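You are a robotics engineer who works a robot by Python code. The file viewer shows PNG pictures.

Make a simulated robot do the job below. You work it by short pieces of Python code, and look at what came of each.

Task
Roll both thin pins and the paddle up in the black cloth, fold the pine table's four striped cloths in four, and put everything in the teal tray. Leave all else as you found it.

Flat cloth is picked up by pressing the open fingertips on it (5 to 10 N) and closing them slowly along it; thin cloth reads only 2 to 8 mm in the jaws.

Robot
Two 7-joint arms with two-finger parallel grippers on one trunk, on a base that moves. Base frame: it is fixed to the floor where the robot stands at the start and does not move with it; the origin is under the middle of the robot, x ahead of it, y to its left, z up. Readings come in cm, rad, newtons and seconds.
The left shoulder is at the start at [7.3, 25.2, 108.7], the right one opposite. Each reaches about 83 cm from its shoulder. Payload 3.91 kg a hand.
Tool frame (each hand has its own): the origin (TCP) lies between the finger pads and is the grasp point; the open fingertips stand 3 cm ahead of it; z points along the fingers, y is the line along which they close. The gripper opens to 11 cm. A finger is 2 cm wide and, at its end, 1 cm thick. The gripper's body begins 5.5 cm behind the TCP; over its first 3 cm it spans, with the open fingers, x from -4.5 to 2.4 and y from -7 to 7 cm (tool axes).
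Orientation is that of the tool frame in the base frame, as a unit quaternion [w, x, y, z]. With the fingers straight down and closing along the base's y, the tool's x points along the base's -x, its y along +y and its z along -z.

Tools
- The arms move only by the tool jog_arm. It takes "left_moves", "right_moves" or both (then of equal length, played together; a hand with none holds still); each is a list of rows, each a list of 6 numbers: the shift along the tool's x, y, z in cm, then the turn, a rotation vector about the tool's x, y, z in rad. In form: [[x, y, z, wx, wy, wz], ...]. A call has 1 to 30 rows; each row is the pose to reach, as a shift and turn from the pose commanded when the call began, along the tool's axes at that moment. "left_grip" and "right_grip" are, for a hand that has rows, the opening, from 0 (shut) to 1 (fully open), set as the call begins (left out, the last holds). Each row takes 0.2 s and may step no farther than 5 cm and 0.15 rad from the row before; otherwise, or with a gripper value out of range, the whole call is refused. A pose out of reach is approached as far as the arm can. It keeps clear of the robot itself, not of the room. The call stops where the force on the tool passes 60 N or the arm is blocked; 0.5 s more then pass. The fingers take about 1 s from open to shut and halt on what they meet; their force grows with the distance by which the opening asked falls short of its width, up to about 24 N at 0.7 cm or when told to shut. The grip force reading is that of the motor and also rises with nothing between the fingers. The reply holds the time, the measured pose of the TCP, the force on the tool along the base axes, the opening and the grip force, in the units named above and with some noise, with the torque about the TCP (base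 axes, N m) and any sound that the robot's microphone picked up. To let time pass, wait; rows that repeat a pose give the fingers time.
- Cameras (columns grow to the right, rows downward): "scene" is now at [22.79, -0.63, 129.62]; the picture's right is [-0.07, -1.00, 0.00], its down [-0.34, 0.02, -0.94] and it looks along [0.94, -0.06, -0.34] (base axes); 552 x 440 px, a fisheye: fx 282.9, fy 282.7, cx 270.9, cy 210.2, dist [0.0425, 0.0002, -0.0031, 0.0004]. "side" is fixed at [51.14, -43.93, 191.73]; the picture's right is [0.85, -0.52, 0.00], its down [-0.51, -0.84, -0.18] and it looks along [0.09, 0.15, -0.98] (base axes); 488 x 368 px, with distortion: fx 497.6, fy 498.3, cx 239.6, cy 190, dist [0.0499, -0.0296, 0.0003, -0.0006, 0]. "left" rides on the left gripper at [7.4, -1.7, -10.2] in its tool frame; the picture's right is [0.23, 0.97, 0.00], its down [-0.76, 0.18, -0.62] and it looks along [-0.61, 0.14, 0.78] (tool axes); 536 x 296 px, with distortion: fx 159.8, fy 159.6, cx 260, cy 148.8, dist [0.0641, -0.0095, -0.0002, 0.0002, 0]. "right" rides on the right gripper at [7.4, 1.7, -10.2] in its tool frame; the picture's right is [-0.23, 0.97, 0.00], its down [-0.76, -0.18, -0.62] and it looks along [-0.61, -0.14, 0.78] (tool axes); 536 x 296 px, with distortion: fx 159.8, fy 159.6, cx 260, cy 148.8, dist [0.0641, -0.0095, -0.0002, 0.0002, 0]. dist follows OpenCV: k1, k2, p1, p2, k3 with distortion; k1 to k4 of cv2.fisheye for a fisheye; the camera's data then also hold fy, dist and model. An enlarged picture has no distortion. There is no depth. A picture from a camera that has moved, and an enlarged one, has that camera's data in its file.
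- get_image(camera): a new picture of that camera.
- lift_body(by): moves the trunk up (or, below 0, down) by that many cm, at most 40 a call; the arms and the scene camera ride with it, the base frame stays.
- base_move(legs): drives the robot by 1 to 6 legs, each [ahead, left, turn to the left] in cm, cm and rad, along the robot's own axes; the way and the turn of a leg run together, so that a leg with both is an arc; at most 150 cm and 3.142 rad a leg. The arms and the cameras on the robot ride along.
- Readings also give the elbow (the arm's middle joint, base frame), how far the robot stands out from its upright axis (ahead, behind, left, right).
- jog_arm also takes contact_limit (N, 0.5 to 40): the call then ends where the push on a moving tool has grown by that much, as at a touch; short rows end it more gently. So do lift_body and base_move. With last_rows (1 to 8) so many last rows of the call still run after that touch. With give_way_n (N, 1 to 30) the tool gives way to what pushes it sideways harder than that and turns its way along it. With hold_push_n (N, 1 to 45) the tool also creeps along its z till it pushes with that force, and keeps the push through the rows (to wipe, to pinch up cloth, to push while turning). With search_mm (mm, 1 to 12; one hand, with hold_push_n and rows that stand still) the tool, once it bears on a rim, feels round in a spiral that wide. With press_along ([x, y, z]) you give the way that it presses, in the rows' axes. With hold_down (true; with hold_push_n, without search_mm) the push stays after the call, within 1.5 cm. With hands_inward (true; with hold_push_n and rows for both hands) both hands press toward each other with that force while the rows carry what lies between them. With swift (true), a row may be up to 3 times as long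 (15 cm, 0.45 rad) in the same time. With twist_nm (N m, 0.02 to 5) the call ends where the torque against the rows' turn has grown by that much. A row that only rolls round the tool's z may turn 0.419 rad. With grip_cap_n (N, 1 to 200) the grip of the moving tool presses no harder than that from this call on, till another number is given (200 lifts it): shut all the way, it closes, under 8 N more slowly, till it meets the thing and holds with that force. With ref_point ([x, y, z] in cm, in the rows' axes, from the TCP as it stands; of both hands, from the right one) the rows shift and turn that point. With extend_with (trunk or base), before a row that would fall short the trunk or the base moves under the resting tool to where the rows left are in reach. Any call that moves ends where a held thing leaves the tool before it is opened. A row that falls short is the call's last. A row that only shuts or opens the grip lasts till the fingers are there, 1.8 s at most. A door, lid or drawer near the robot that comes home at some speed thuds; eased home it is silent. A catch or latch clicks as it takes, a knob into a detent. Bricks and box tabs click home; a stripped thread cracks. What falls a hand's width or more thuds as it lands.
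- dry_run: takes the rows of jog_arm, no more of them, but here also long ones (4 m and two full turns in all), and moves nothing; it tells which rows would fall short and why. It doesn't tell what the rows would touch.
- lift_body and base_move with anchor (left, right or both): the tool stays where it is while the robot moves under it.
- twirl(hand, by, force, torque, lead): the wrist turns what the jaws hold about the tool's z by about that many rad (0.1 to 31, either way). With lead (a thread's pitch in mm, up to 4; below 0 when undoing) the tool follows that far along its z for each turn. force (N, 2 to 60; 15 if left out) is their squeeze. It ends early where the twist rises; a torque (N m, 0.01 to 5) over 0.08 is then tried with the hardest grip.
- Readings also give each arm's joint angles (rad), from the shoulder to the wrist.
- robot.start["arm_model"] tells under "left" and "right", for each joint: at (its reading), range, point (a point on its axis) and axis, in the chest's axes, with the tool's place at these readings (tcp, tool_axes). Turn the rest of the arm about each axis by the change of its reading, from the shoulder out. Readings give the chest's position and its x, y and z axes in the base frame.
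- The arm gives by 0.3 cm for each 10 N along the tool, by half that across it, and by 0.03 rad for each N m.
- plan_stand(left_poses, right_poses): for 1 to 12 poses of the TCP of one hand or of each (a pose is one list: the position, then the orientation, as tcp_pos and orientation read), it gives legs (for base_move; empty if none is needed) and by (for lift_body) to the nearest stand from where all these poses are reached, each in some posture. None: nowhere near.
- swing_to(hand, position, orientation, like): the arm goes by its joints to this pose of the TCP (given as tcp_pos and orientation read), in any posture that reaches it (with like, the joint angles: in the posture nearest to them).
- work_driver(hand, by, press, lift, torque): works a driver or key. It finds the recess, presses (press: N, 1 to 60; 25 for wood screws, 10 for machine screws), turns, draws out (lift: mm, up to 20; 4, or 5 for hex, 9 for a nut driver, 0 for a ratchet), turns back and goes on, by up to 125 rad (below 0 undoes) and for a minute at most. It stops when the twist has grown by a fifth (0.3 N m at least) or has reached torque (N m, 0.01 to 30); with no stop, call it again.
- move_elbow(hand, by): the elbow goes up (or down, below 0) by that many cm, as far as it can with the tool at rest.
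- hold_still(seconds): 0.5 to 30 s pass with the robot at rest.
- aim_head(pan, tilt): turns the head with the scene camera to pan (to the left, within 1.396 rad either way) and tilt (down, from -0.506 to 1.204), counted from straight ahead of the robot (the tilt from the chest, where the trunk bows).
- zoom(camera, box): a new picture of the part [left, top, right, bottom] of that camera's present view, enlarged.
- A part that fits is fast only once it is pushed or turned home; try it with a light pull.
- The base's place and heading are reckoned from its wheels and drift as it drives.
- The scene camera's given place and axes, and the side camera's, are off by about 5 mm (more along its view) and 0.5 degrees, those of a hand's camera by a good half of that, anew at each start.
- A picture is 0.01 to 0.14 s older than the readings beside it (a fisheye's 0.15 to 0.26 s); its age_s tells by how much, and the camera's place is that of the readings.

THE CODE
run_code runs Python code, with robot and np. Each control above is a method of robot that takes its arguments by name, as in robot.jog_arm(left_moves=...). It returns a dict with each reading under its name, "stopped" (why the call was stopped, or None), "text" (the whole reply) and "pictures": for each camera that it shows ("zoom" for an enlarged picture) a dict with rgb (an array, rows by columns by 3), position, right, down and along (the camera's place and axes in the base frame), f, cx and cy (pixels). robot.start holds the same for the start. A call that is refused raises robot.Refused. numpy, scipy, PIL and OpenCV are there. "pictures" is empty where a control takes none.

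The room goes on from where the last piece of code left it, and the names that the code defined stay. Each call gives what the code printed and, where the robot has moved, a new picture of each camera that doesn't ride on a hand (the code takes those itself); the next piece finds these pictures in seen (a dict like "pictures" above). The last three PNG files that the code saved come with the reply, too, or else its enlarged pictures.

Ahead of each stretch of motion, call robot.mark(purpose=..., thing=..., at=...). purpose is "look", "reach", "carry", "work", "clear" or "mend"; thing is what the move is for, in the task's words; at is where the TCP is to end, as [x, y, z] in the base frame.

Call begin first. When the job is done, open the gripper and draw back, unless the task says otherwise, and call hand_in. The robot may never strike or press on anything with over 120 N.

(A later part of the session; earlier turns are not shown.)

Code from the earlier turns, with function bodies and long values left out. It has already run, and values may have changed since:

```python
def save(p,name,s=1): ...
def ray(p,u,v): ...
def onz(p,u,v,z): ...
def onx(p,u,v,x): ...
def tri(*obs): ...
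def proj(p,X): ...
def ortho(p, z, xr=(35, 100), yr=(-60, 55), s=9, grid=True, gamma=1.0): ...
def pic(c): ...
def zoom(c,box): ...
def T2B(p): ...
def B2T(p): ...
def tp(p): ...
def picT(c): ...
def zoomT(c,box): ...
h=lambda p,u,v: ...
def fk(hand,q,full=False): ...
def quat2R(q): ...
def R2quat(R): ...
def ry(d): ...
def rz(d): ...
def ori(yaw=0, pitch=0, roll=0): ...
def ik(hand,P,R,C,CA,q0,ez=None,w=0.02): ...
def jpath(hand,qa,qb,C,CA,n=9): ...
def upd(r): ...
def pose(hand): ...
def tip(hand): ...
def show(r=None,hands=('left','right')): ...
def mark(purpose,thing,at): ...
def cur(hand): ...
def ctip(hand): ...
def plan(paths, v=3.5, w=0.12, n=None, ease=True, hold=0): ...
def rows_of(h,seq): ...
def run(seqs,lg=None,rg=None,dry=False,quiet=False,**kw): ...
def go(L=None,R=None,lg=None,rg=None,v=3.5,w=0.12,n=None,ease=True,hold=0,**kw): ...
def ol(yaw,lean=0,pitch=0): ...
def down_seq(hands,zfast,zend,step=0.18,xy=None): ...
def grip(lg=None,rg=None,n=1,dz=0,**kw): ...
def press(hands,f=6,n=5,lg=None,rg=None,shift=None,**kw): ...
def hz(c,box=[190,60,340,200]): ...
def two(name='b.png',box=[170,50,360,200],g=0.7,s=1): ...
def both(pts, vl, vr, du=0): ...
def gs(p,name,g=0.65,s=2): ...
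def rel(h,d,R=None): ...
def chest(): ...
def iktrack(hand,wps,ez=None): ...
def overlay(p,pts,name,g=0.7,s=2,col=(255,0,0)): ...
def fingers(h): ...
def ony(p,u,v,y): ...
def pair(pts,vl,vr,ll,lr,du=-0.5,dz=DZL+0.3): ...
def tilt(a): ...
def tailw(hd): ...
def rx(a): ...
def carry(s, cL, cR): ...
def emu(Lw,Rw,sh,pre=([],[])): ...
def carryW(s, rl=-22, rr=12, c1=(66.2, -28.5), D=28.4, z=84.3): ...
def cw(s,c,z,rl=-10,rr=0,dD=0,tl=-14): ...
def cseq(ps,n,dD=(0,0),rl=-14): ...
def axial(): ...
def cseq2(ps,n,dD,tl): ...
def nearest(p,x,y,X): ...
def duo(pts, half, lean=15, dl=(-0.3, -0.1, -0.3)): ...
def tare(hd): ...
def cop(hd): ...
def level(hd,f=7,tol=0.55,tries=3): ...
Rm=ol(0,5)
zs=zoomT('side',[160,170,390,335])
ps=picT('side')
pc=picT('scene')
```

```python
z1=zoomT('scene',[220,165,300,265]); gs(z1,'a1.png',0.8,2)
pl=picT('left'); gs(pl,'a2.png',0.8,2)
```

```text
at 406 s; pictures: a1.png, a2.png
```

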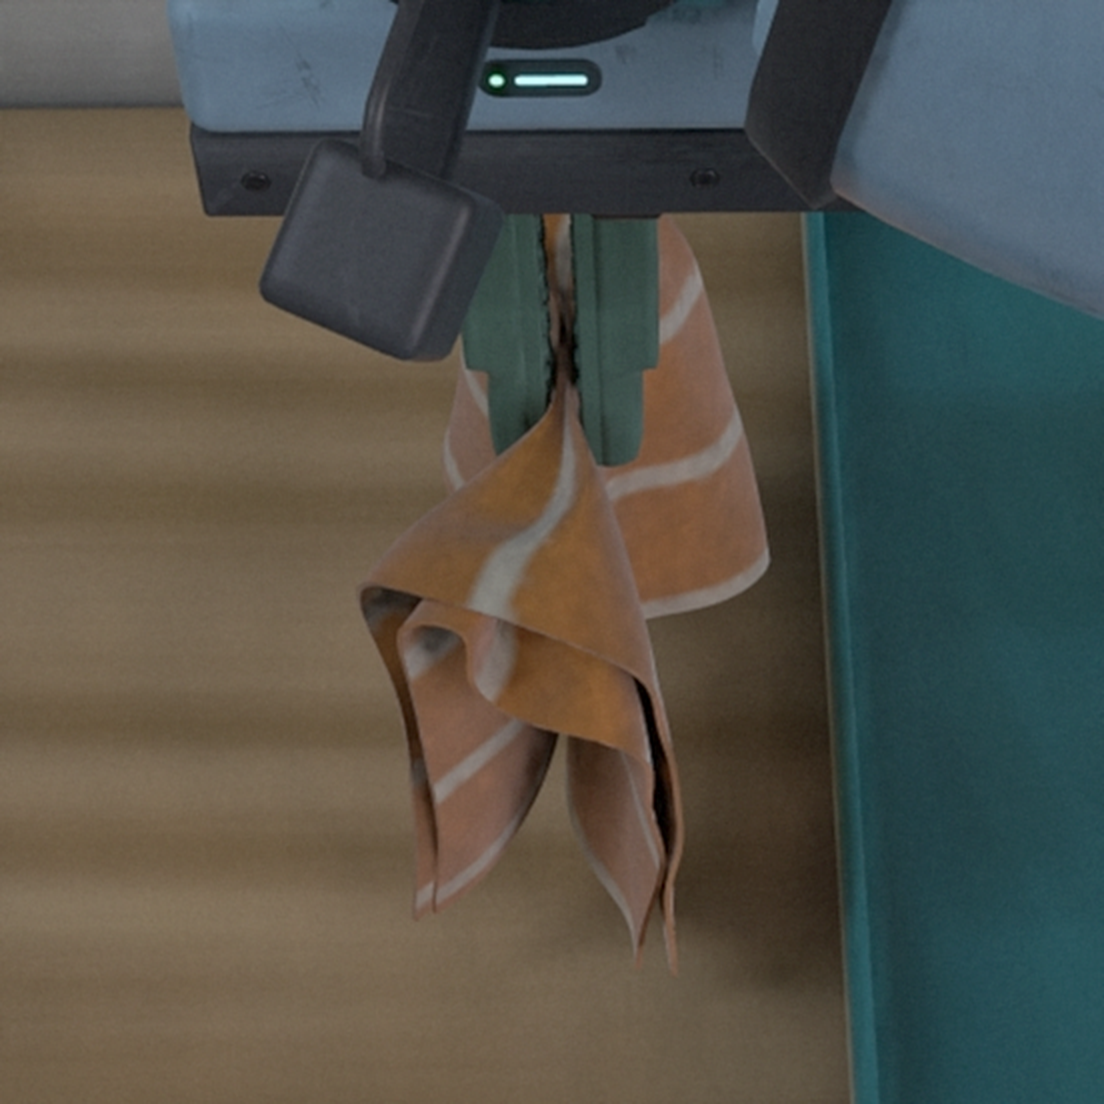

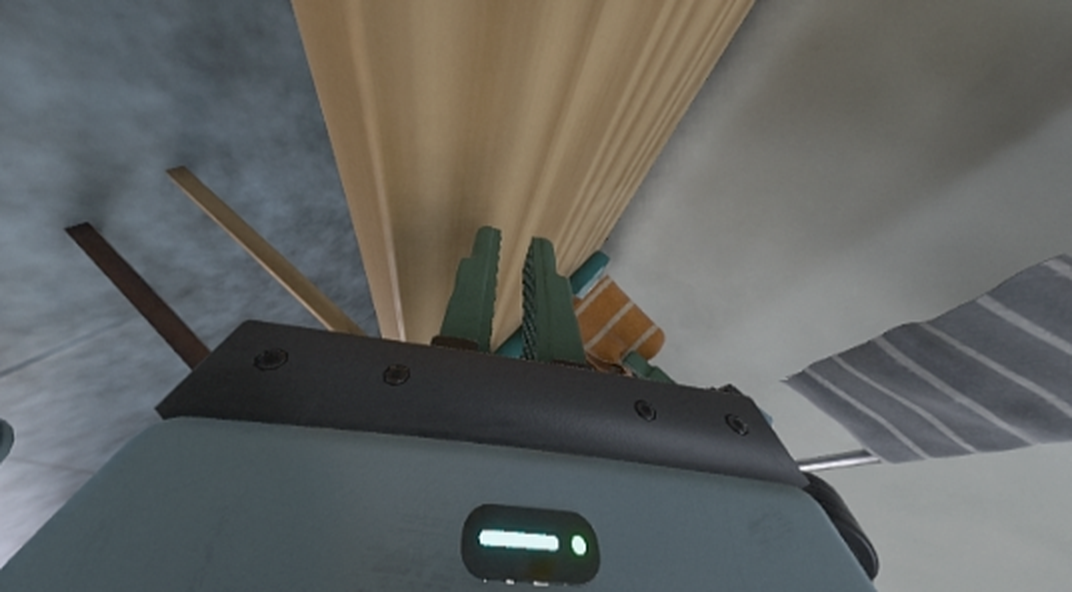

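```python
W=[([75,-10.5,90.3],ol(0,7)),([78.3,-15.0,87.0],rx(4)@ol(0,8)),([78.5,-18.5,83.6],rx(14)@ol(0,8)),([78.5,-21.6,80.4],rx(26)@ol(0,8))]
go(R=W,v=2.2,dry=True)
for p,R in W:
    w=np.array(p)-22*R[:,2]; print(w.round(1),np.linalg.norm(w-[16.7,-34,116.7]).round(1))
```

```text
every row is in reach
[ 72.3 -10.5 112.1] 60.6
[ 75.2 -16.5 108.7] 61.6
[ 75.4 -23.8 104.7] 60.8
[ 75.4 -31.2 100. ] 61.1
at 406 s; pictures: scene, side
```

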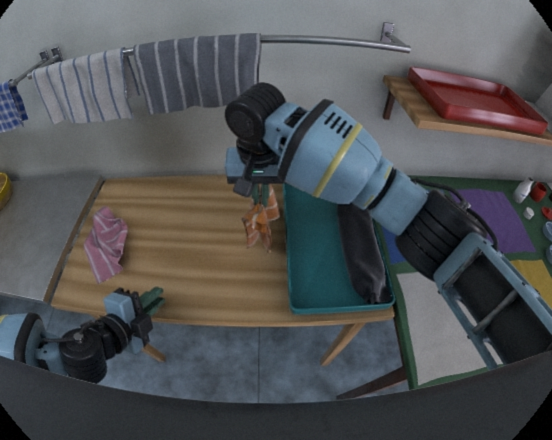

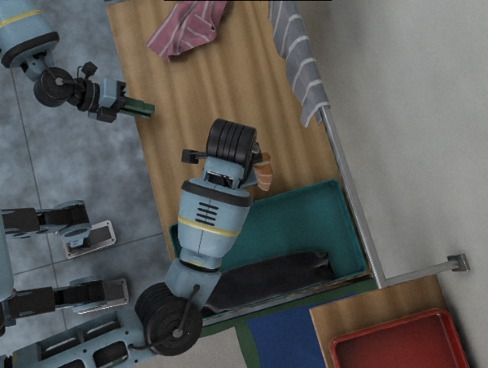

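```python
W=[([74,-11,90.3],ol(0,7)),([78.0,-15.0,87.0],rx(4)@ol(0,8)),([78.5,-18.5,83.6],rx(14)@ol(0,8)),([78.5,-21.6,80.4],rx(26)@ol(0,8))]
mark('carry','orange striped cloth',W[-1][0])
go(R=W,v=1.8)
pr=picT('right'); gs(pr,'a1.png',0.7,2)
z1=zoomT('scene',[270,150,380,250]); gs(z1,'a2.png',0.7,1.6)
z2=zoomT('side',[250,160,380,290]); gs(z2,'a3.png',0.7,1.6)
```

```text
t 409.4 stopped: None
right tip [ 78.46 -21.71  80.09] z [ 0.14  0.43 -0.89] y [0.   0.9  0.44] F [ 0.8  0.8 -0.1] w 0.5 g 3.9 el [ 46. -40. 101.] q [ 1.48  0.25 -0.86  0.8   1.21 -1.29  0.35]
>> ["right joints allow a turn about the tool's z of: [2.793, -3.316]"]
at 409 s; pictures: scene, side, a1.png, a2.png, a3.png
```

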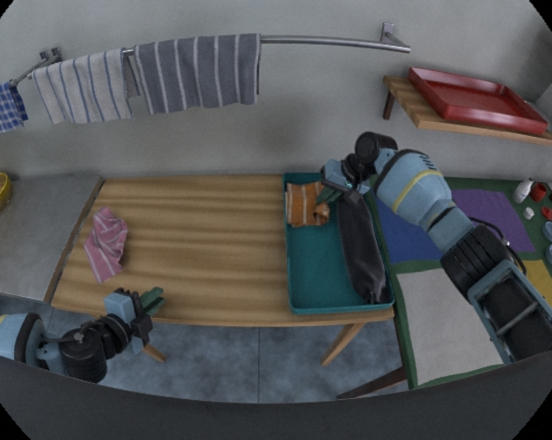

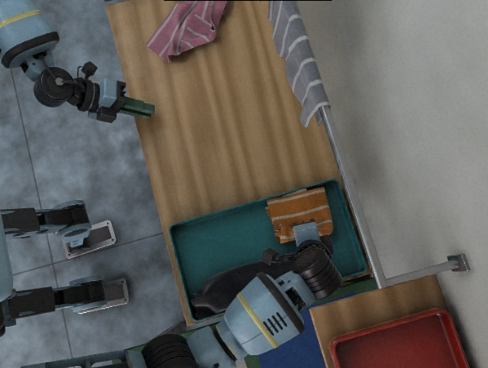

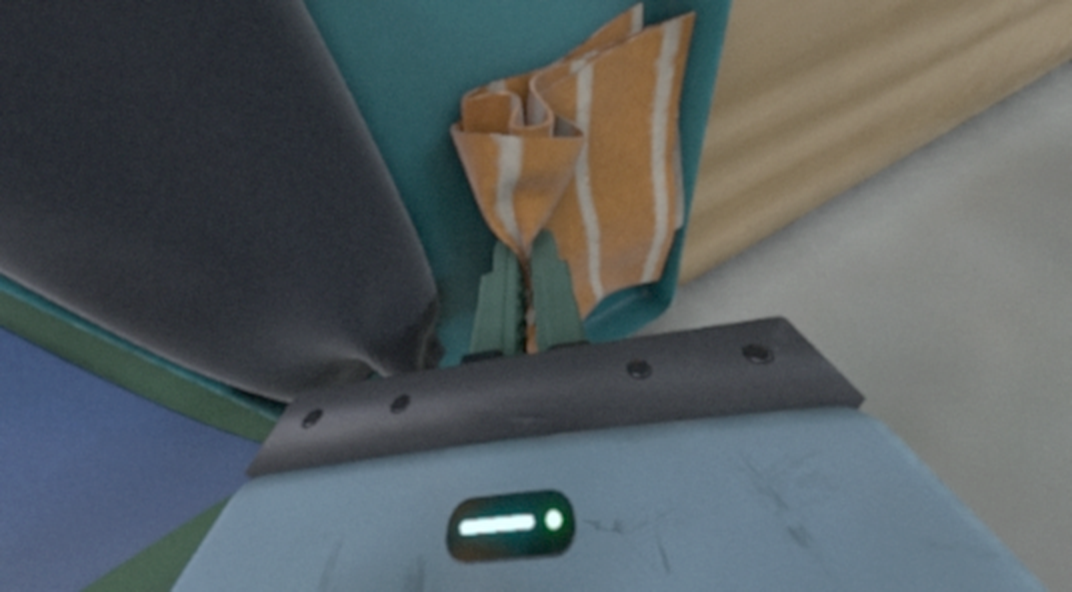

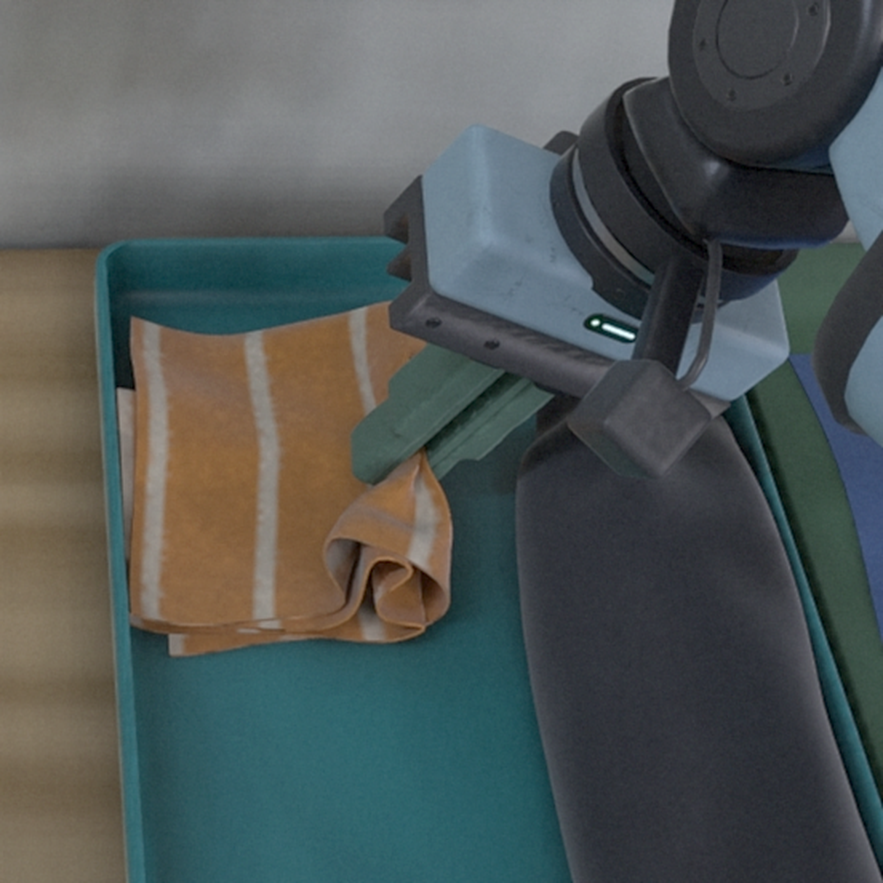

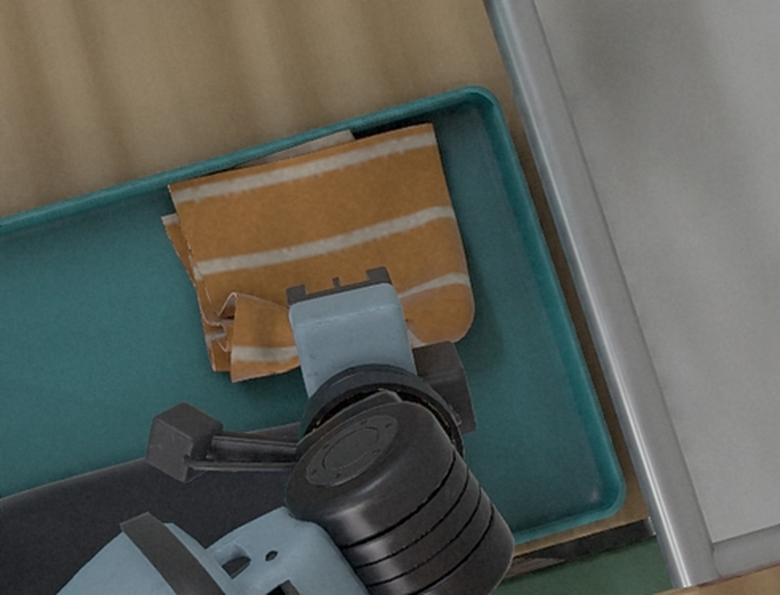

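```python
mark('carry','orange striped cloth',[78.5,-22.9,80.3])
go(R=[([78.5,-22.9,80.3],rx(28)@ol(0,8))],v=1.0)
mark('clear','orange striped cloth',[76.5,-25.5,85.5])
grip(rg=2.6,dz=0.2)
go(R=[([78.4,-24.6,81.8],rx(14)@ol(0,8)),([76.5,-25.5,85.5],rx(0)@ol(0,8))],v=1.5)
pr=picT('right'); gs(pr,'a1.png',0.7,2)
z1=zoomT('scene',[270,150,380,250]); gs(z1,'a2.png',0.7,1.6)
z2=zoomT('side',[250,160,380,290]); gs(z2,'a3.png',0.7,1.6)
```

```text
t 410.4 stopped: None
right tip [ 78.47 -22.96  80.03] z [ 0.14  0.46 -0.88] y [0.   0.89 0.46] F [ 1.   0.8 -0.3] w 0.5 g 3.9 el [ 46. -41. 101.] q [ 1.47  0.28 -0.84  0.8   1.24 -1.29  0.3 ]
>> ["right joints allow a turn about the tool's z of: [2.793, -3.316]"]
t 411.1 stopped: None
right tip [ 78.47 -22.98  80.25] z [ 0.14  0.46 -0.88] y [0.   0.89 0.46] F [ 1.1  0.6 -0.3] w 2.59 g 0.0 el [ 46. -41. 101.] q [ 1.47  0.28 -0.83  0.8   1.24 -1.29  0.31]
>> ["right joints allow a turn about the tool's z of: [2.793, -3.316]"]
t 413.0 stopped: None
right tip [ 76.41 -25.63  85.32] z [ 0.14 -0.01 -0.99] y [ 0.    1.   -0.01] F [ 0.8  0.6 -0.7] w 2.59 g 0.0 el [ 47. -41. 105.] q [ 1.6   0.3  -1.05  1.06  0.96 -1.59  0.62]
>> ["right joints allow a turn about the tool's z of: [2.967, -3.665]"]
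at 413 s; pictures: scene, side, a1.png, a2.png, a3.png
```

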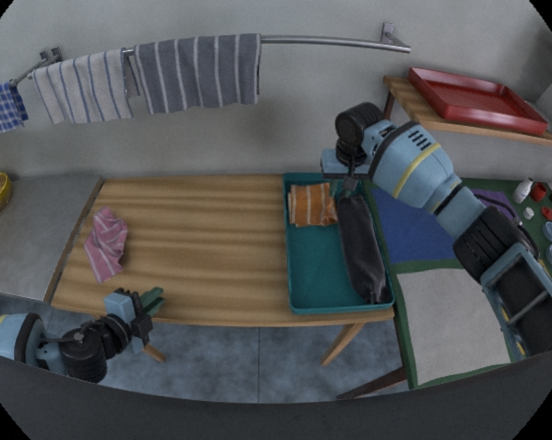

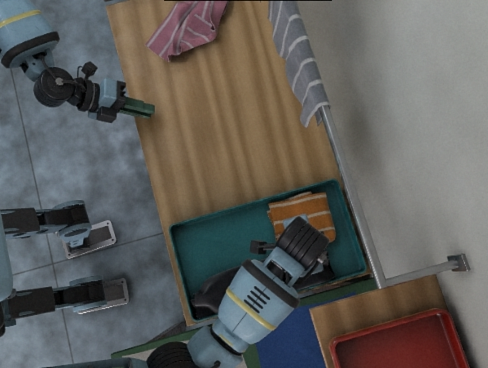

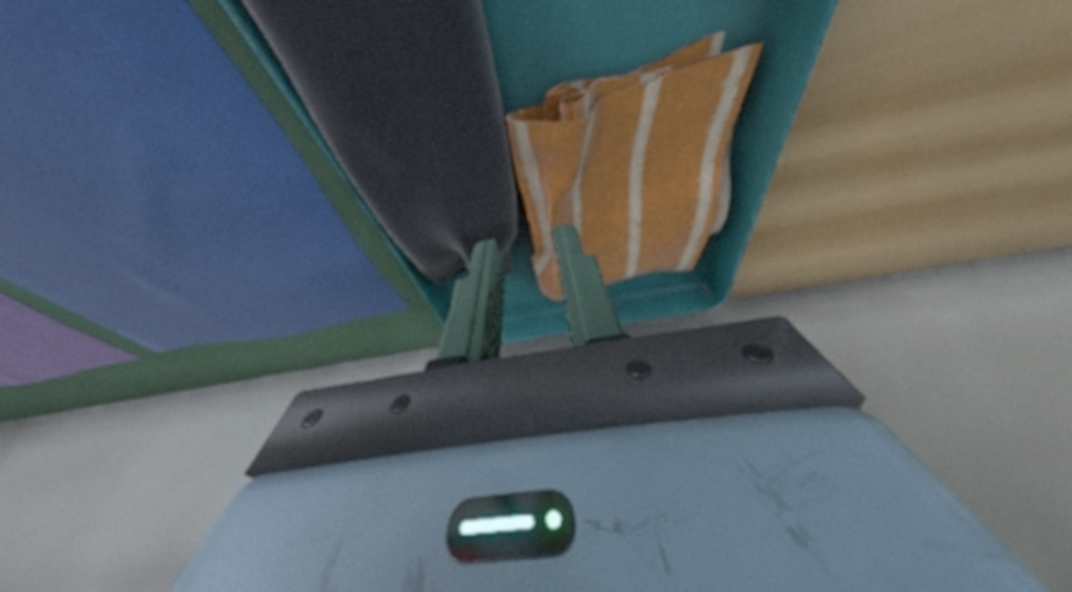

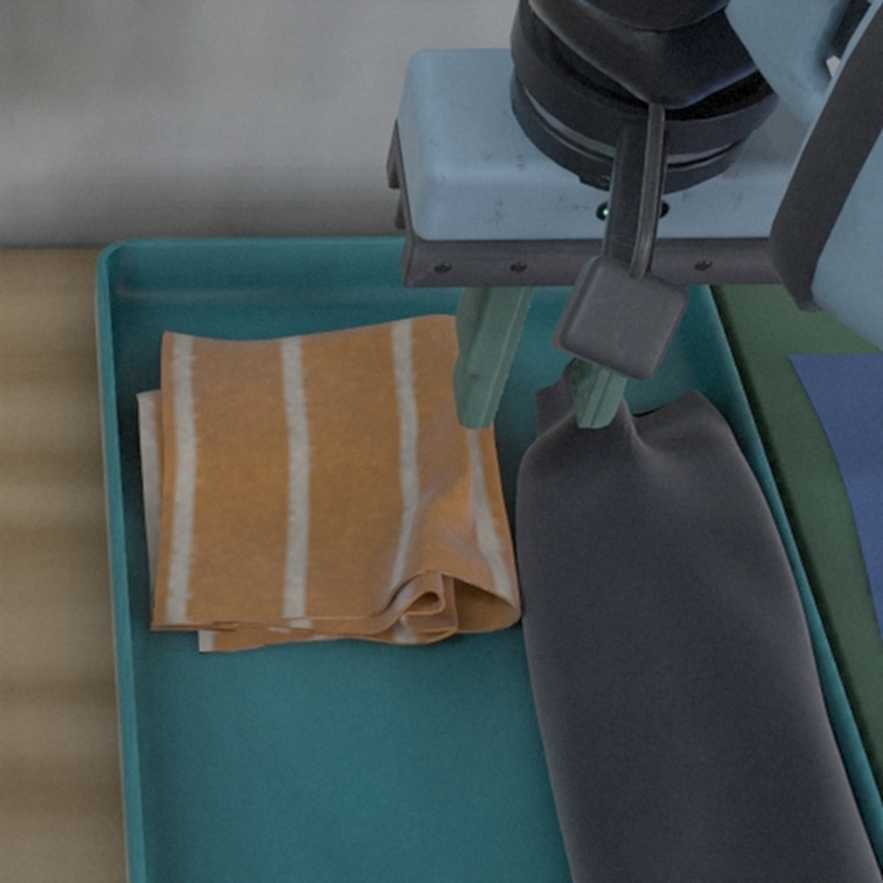

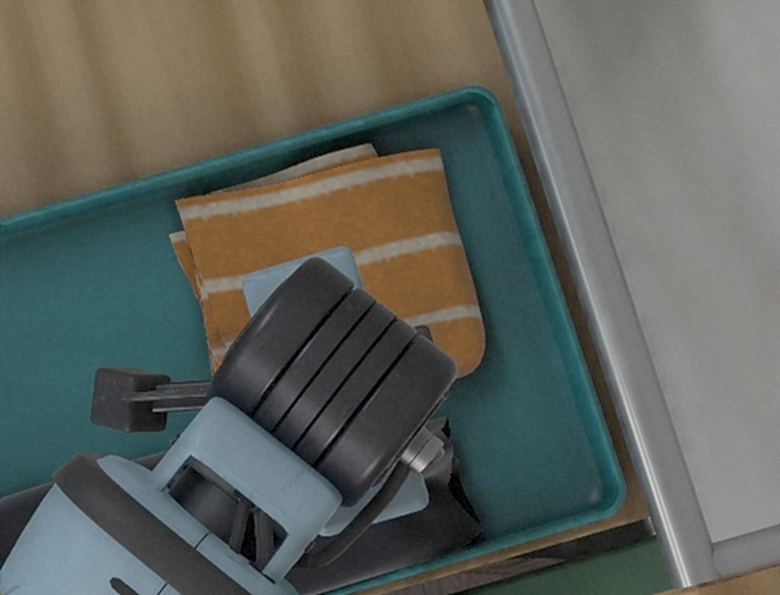

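```python
z1=zoomT('scene',[283,178,343,238]); gs(z1,'a1.png',0.7,2)
z2=zoomT('right',[235,5,395,160]); gs(z2,'a2.png',0.7,2)
save(ortho(z1,79.3,(66,90),(-31,-9),36,gamma=0.7),'a3.png')
```

```text
at 413 s; pictures: a1.png, a2.png, a3.png
```

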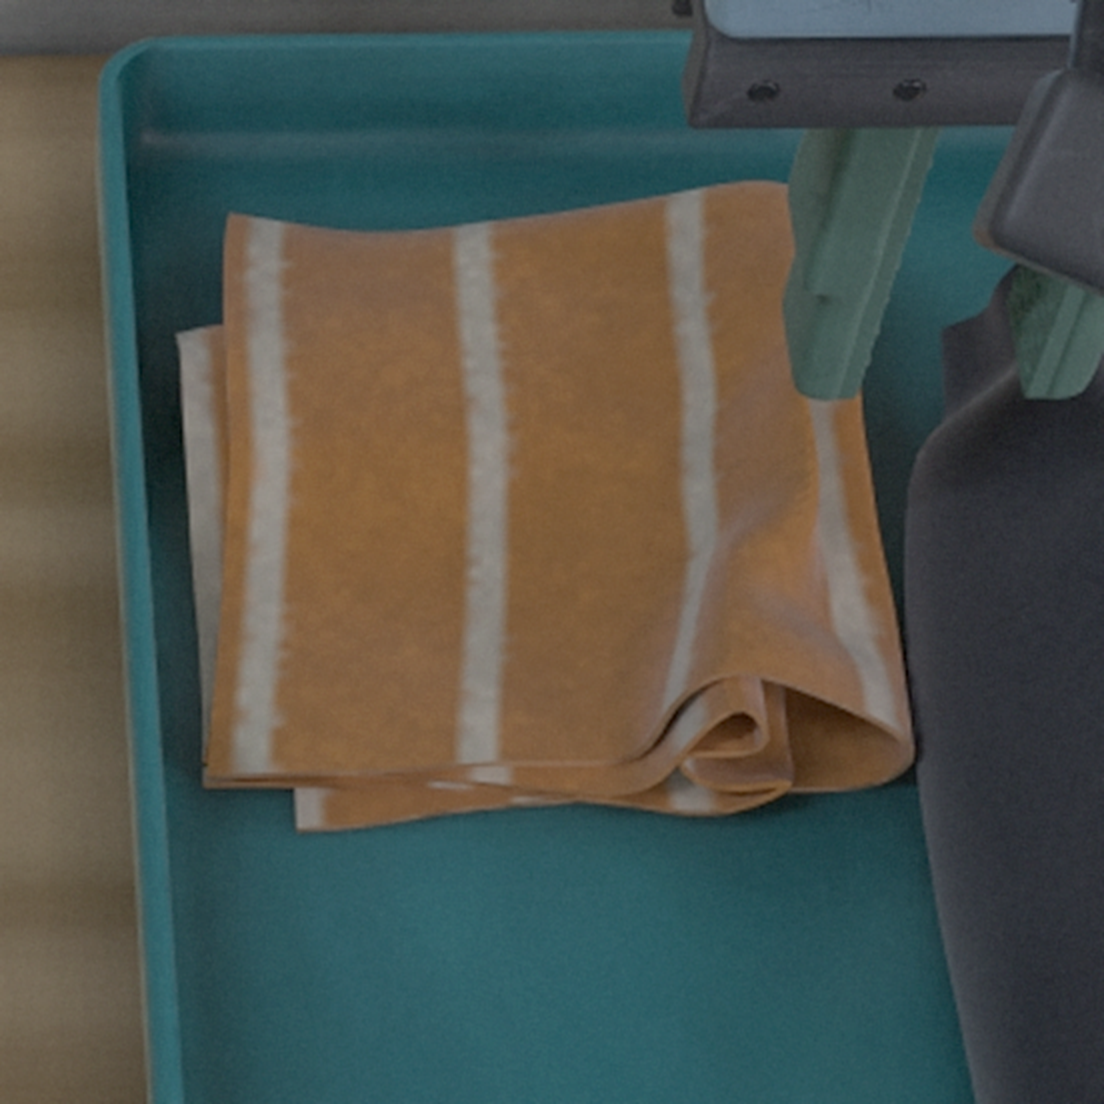

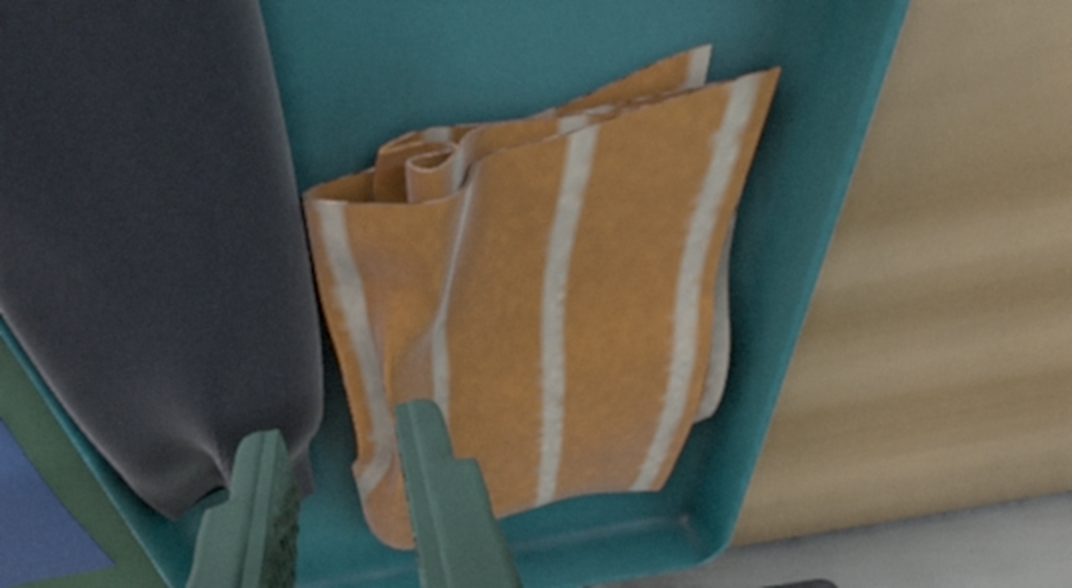

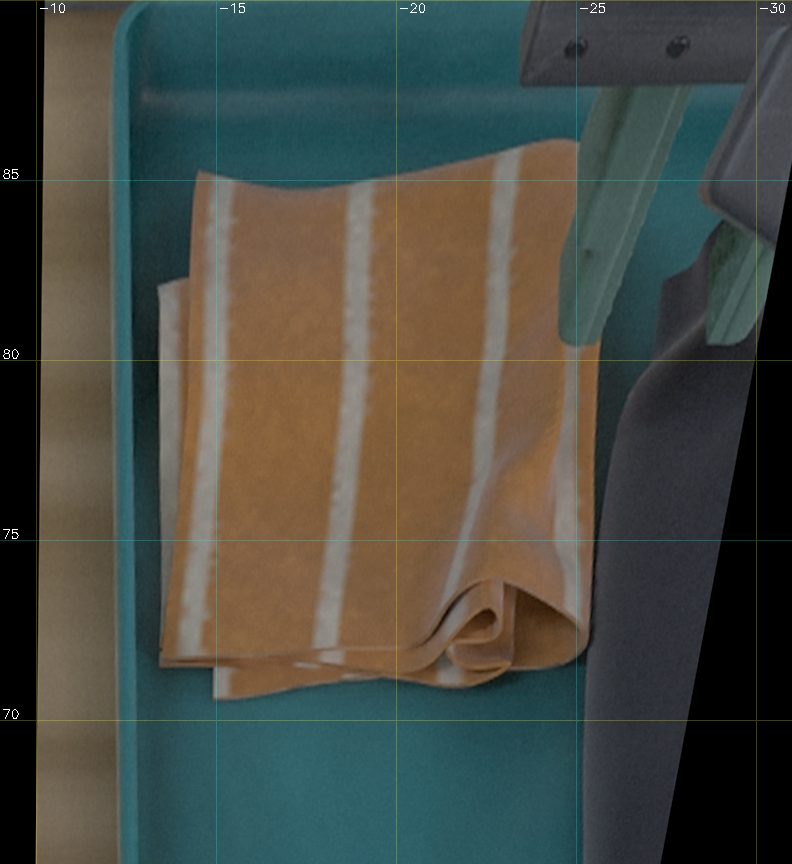

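```python
zs=zoomT('scene',[125,20,275,130]); gs(zs,'a1.png',0.7,2)
zd=zoomT('side',[240,0,360,140]); gs(zd,'a2.png',0.7,2)
print(zs['rgb'].shape,zd['rgb'].shape)
```

```text
(552, 552, 3) (372, 488, 3)
at 413 s; pictures: a1.png, a2.png
```

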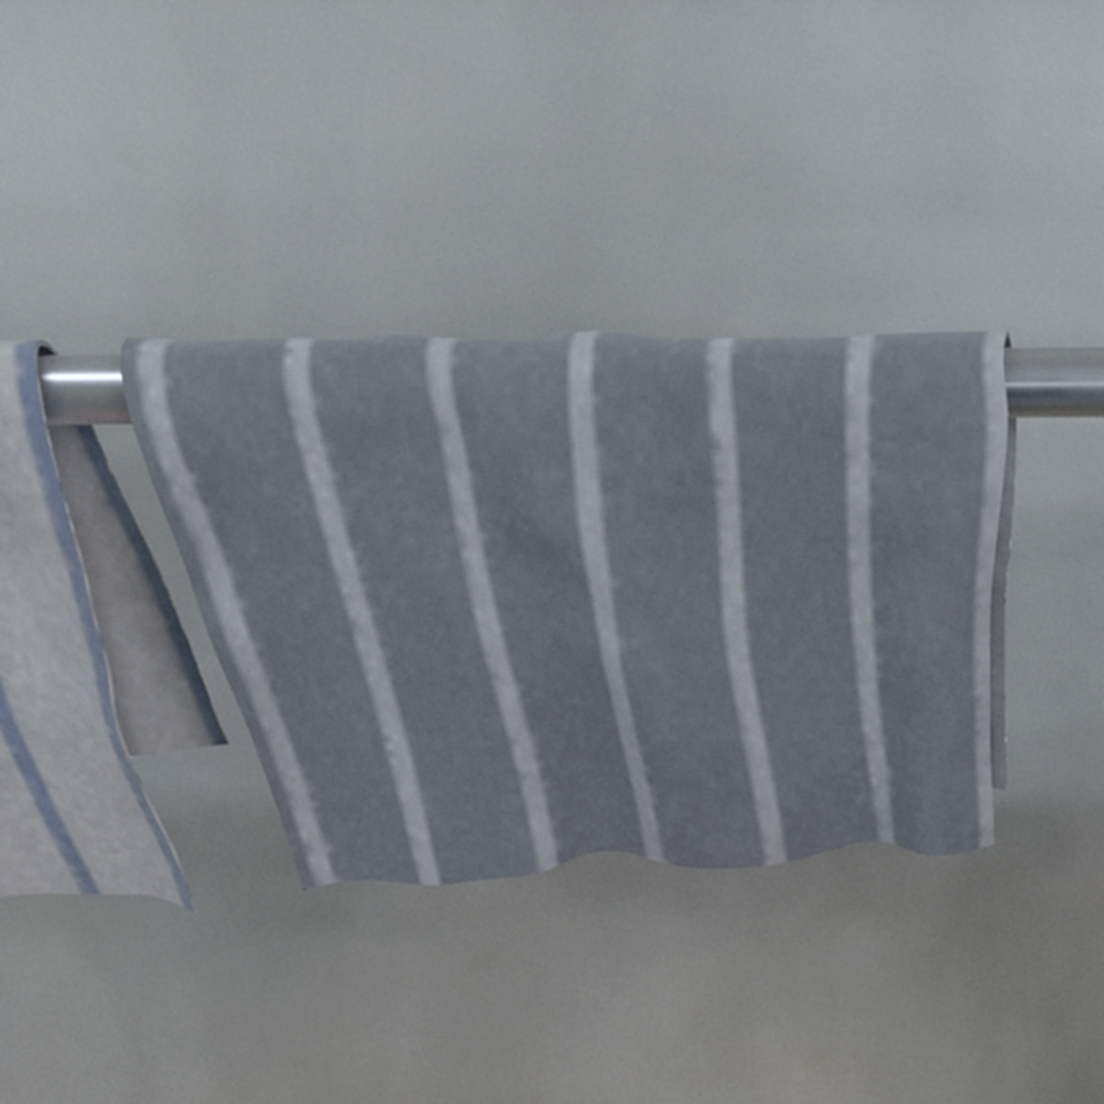

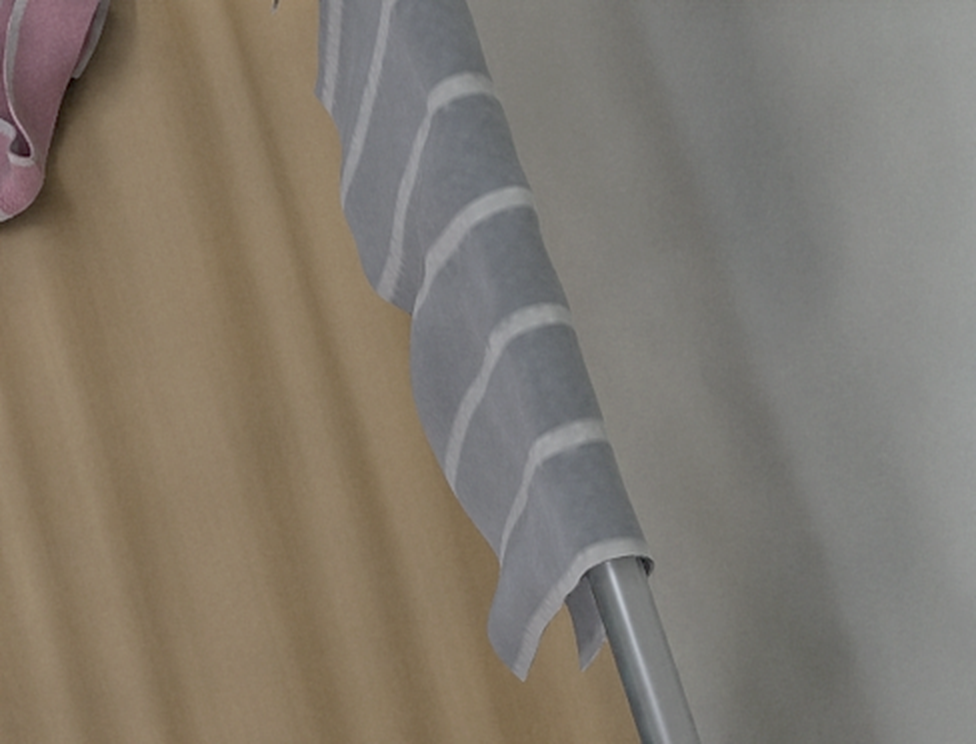

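```python
print('R front',tri(h(zs,994,846),h(zd,523,682)))
print('R back',tri(h(zs,1005,788),h(zd,583,671)))
print('L front',tri(h(zs,303,890),h(zd,316,94)))
print('stripe2',tri(h(zs,430,885),h(zd,345,208)))
print('stripe3',tri(h(zs,547,868),h(zd,385,298)))
print('stripe5',tri(h(zs,776,864),h(zd,452,487)))
print('R bulge',tri(h(zs,935,855),h(zd,488,632)))
```

```text
R front (array([ 79.77,  -6.14, 106.75]), [0.01, 0.01])
R back (array([ 81.54,  -6.54, 107.8 ]), [0.07, 0.07])
L front (array([ 79.43,  16.68, 105.39]), [0.03, 0.03])
stripe2 (array([ 79.11,  12.22, 105.72]), [0.11, 0.11])
stripe3 (array([ 79.4 ,   8.4 , 106.17]), [0.06, 0.06])
stripe5 (array([ 79.59,   1.08, 106.25]), [0.08, 0.08])
R bulge (array([ 79.15,  -4.23, 106.78]), [0.03, 0.03])
at 413 s; pictures: none, as the robot has not moved
```

```python
RW=[([68,-17,90],ol(40,10,28)),([64.5,-8,95],ol(90,15,68)),([71,-4.2,102],ol(90,15,105)),([76,-3.7,106.9],ol(90,15,130))]
LW=[([56,14.3,86],ol(-90,15,58)),([64,14.2,94],ol(-90,15,70)),([70.7,14.1,100.8],ol(-90,15,105)),([75.7,14.1,105.4],ol(-90,15,130))]
sq=plan({'left':LW,'right':RW},4.0,0.135); print(len(sq['left']))
print(emu(LW,RW,(0,0)))
go(L=LW,R=RW,v=4,w=0.135,dry=True)
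```

```text
25
every row is in reach
every row is in reach
at 413 s; pictures: scene, side
```

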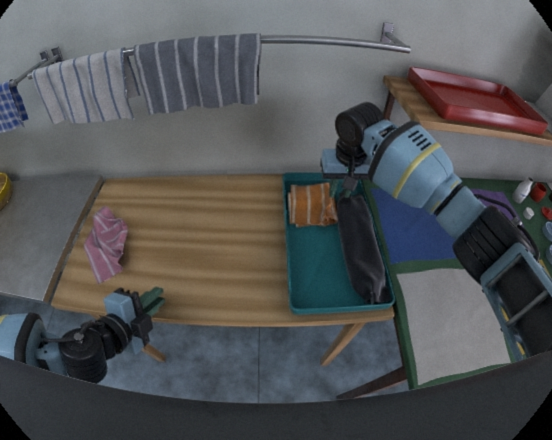

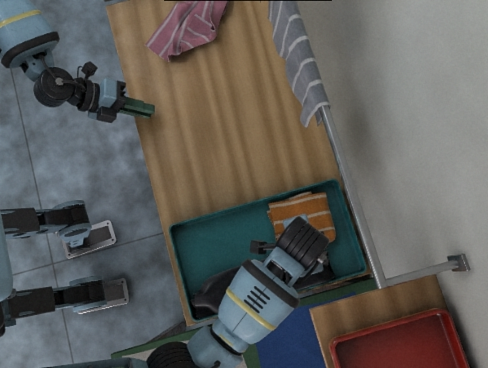

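```python
mark('reach','grey striped cloth',[76,-3.7,106.9])
go(L=LW,R=RW,v=4,w=0.135,lg=3.0,rg=4)
pl=picT('left');pr=picT('right')
gs(pl,'a1.png',0.7,2);gs(pr,'a2.png',0.7,2)
zs=zoomT('scene',[125,40,285,160]); gs(zs,'a3.png',0.7,2)
```

```text
t 418.4 stopped: None
left tip [ 75.66  14.17 105.16] z [ 0.74 -0.26  0.62] y [-0.64  0.    0.77] F [-0.2 -1.5  1. ] w 2.99 g 0.0 el [ 37.  38. 101.] q [ 1.34  0.81 -1.36  1.57 -1.62 -1.03  0.86]
right tip [ 76.    -3.71 106.63] z [0.74 0.26 0.62] y [ 0.64 -0.   -0.76] F [ 1.   0.7 -0.1] w 3.98 g 0.0 el [ 49. -35. 107.] q [ 1.76  0.1  -1.95  1.29 -1.02 -1.41  0.54]
>> ["left joints allow a turn about the tool's z of: [3.84, -2.094]", "right joints allow a turn about the tool's z of: [2.443, -3.84]"]
at 418 s; pictures: scene, side, a1.png, a2.png, a3.png
```

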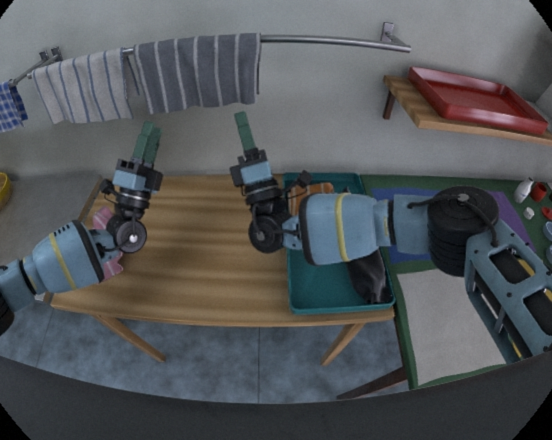

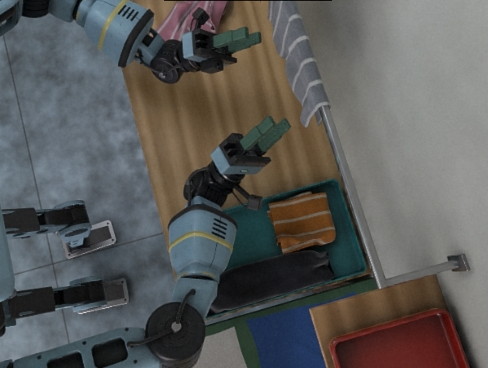

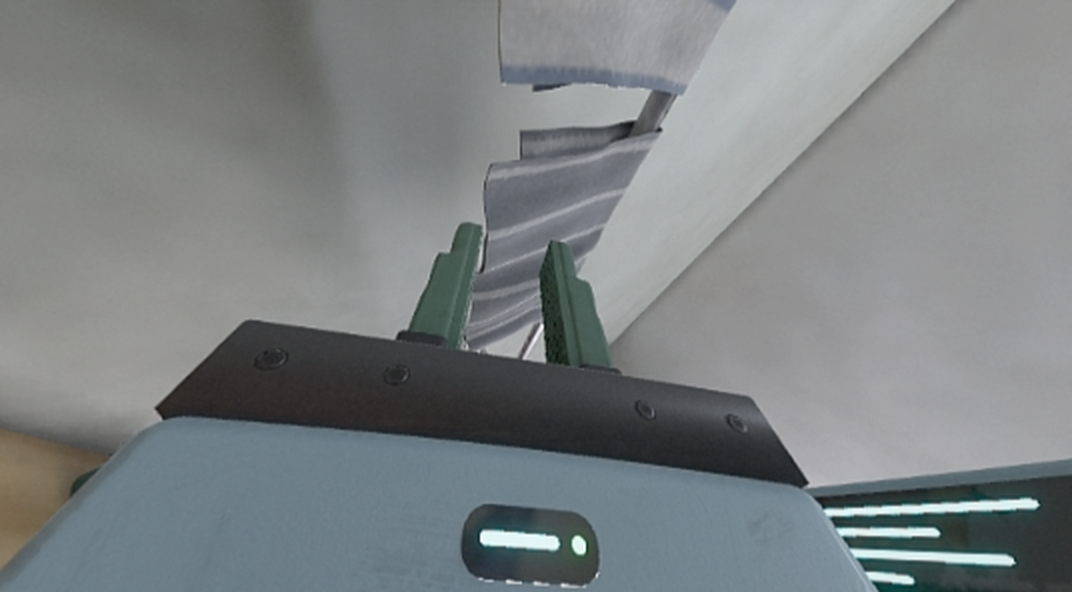

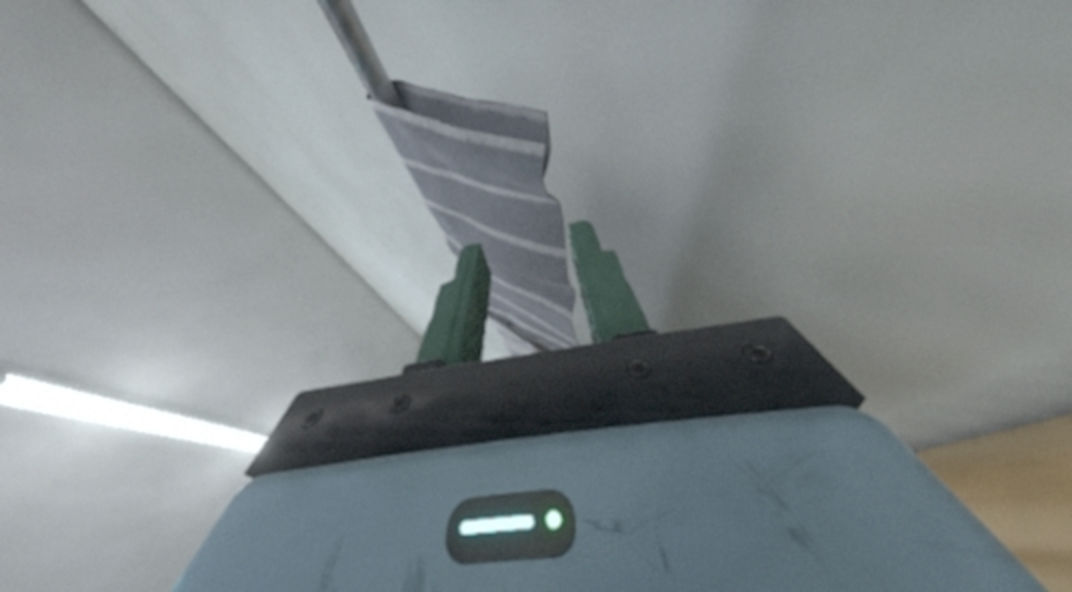

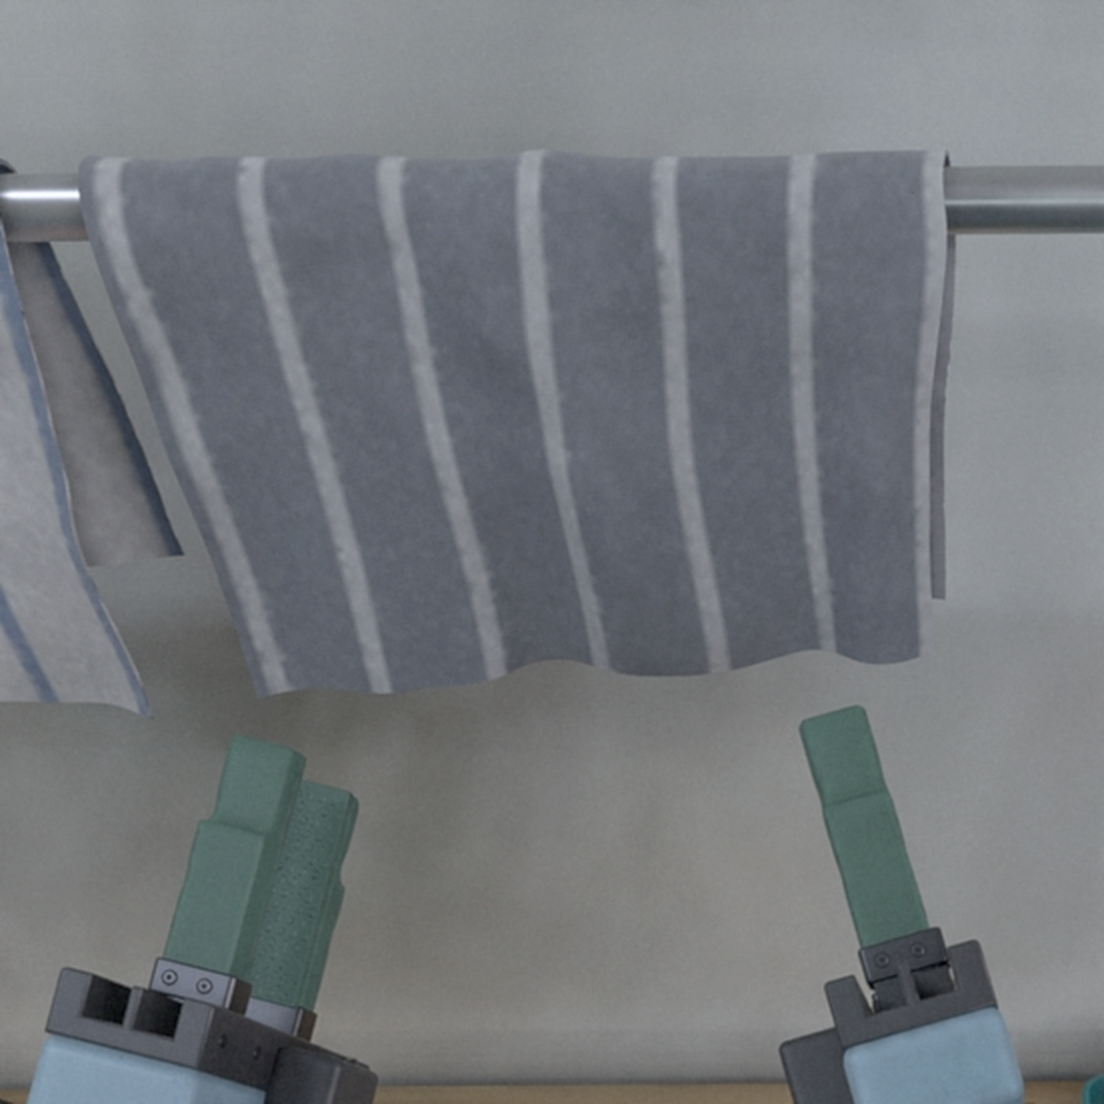

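```python
print('L',tri(h(zs,258,697),h(pl,490,164)), 'Lback',tri(h(pl,521,131),h(pl,521,131)) if False else '')
print('R',tri(h(zs,930,650),h(pr,547,143)))
print('Rback',tri(h(zs,945,598),h(pr,547,112)))
print(proj(pl,np.array([79.43,16.68,105.39]))*2,proj(pr,np.array([79.77,-6.14,106.75]))*2)
print('L back on v=16.5',ony(*h(pl,521,131),16.5) if True else '')
```

```text
L (array([ 79.02,  16.35, 105.53]), [0.17, 0.17]) Lback 
R (array([ 79.74,  -6.25, 107.07]), [0.26, 0.26])
Rback (array([ 81.3 ,  -6.71, 108.05]), [0.23, 0.23])
[486.03 149.43] [555.55 152.21]
L back on v=16.5 [ 80.61  16.5  108.33]
at 418 s; pictures: none, as the robot has not moved
```

```python
RW=[([78.9,-3.8,107.4],ol(90,15,130)),([79.6,-3.8,108.75],ol(90,15,130))]
LW=[([78.55,13.95,106.0],ol(-90,15,130)),([79.25,13.95,107.35],ol(-90,15,130))]
mark('reach','grey striped cloth',RW[-1][0])
go(L=LW,R=RW,v=1.3,lg=4,rg=4)
two('a1.png')
grip(lg=0,rg=0,n=1)
two('a2.png')
zs=zoomT('scene',[125,30,285,150]); gs(zs,'a3.png',0.7,2)
```

```text
t 420.0 stopped: None
left tip [ 79.19  14.03 107.08] z [ 0.74 -0.26  0.62] y [-0.64  0.    0.77] F [-0.1 -1.4  0.8] w 3.98 g 0.1 el [ 39.  37. 102.] q [ 1.42  0.75 -1.36  1.46 -1.61 -0.98  0.92]
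right tip [ 79.67  -3.79 108.44] z [0.74 0.26 0.62] y [ 0.64 -0.   -0.77] F [ 1.   0.8 -0.1] w 3.98 g 0.1 el [ 49. -34. 107.] q [ 1.78  0.07 -1.92  1.15 -1.02 -1.32  0.62]
>> ["left joints allow a turn about the tool's z of: [3.84, -2.094]", "right joints allow a turn about the tool's z of: [2.443, -3.84]"]
t 421.2 stopped: None
left tip [ 79.2   14.02 107.06] z [ 0.74 -0.26  0.62] y [-0.64  0.    0.77] F [-0.1 -1.6  0.7] w 0.18 g 24.3 el [ 39.  37. 102.] q [ 1.42  0.75 -1.36  1.46 -1.61 -0.98  0.92]
right tip [ 79.67  -3.78 108.43] z [0.74 0.26 0.62] y [ 0.64 -0.   -0.77] F [ 1.   0.9 -0.1] w 0.18 g 23.8 el [ 49. -34. 107.] q [ 1.78  0.07 -1.92  1.15 -1.02 -1.32  0.62]
>> ["left joints allow a turn about the tool's z of: [3.84, -2.094]", "right joints allow a turn about the tool's z of: [2.443, -3.84]"]
at 422 s; pictures: scene, side, a1.png, a2.png, a3.png
```

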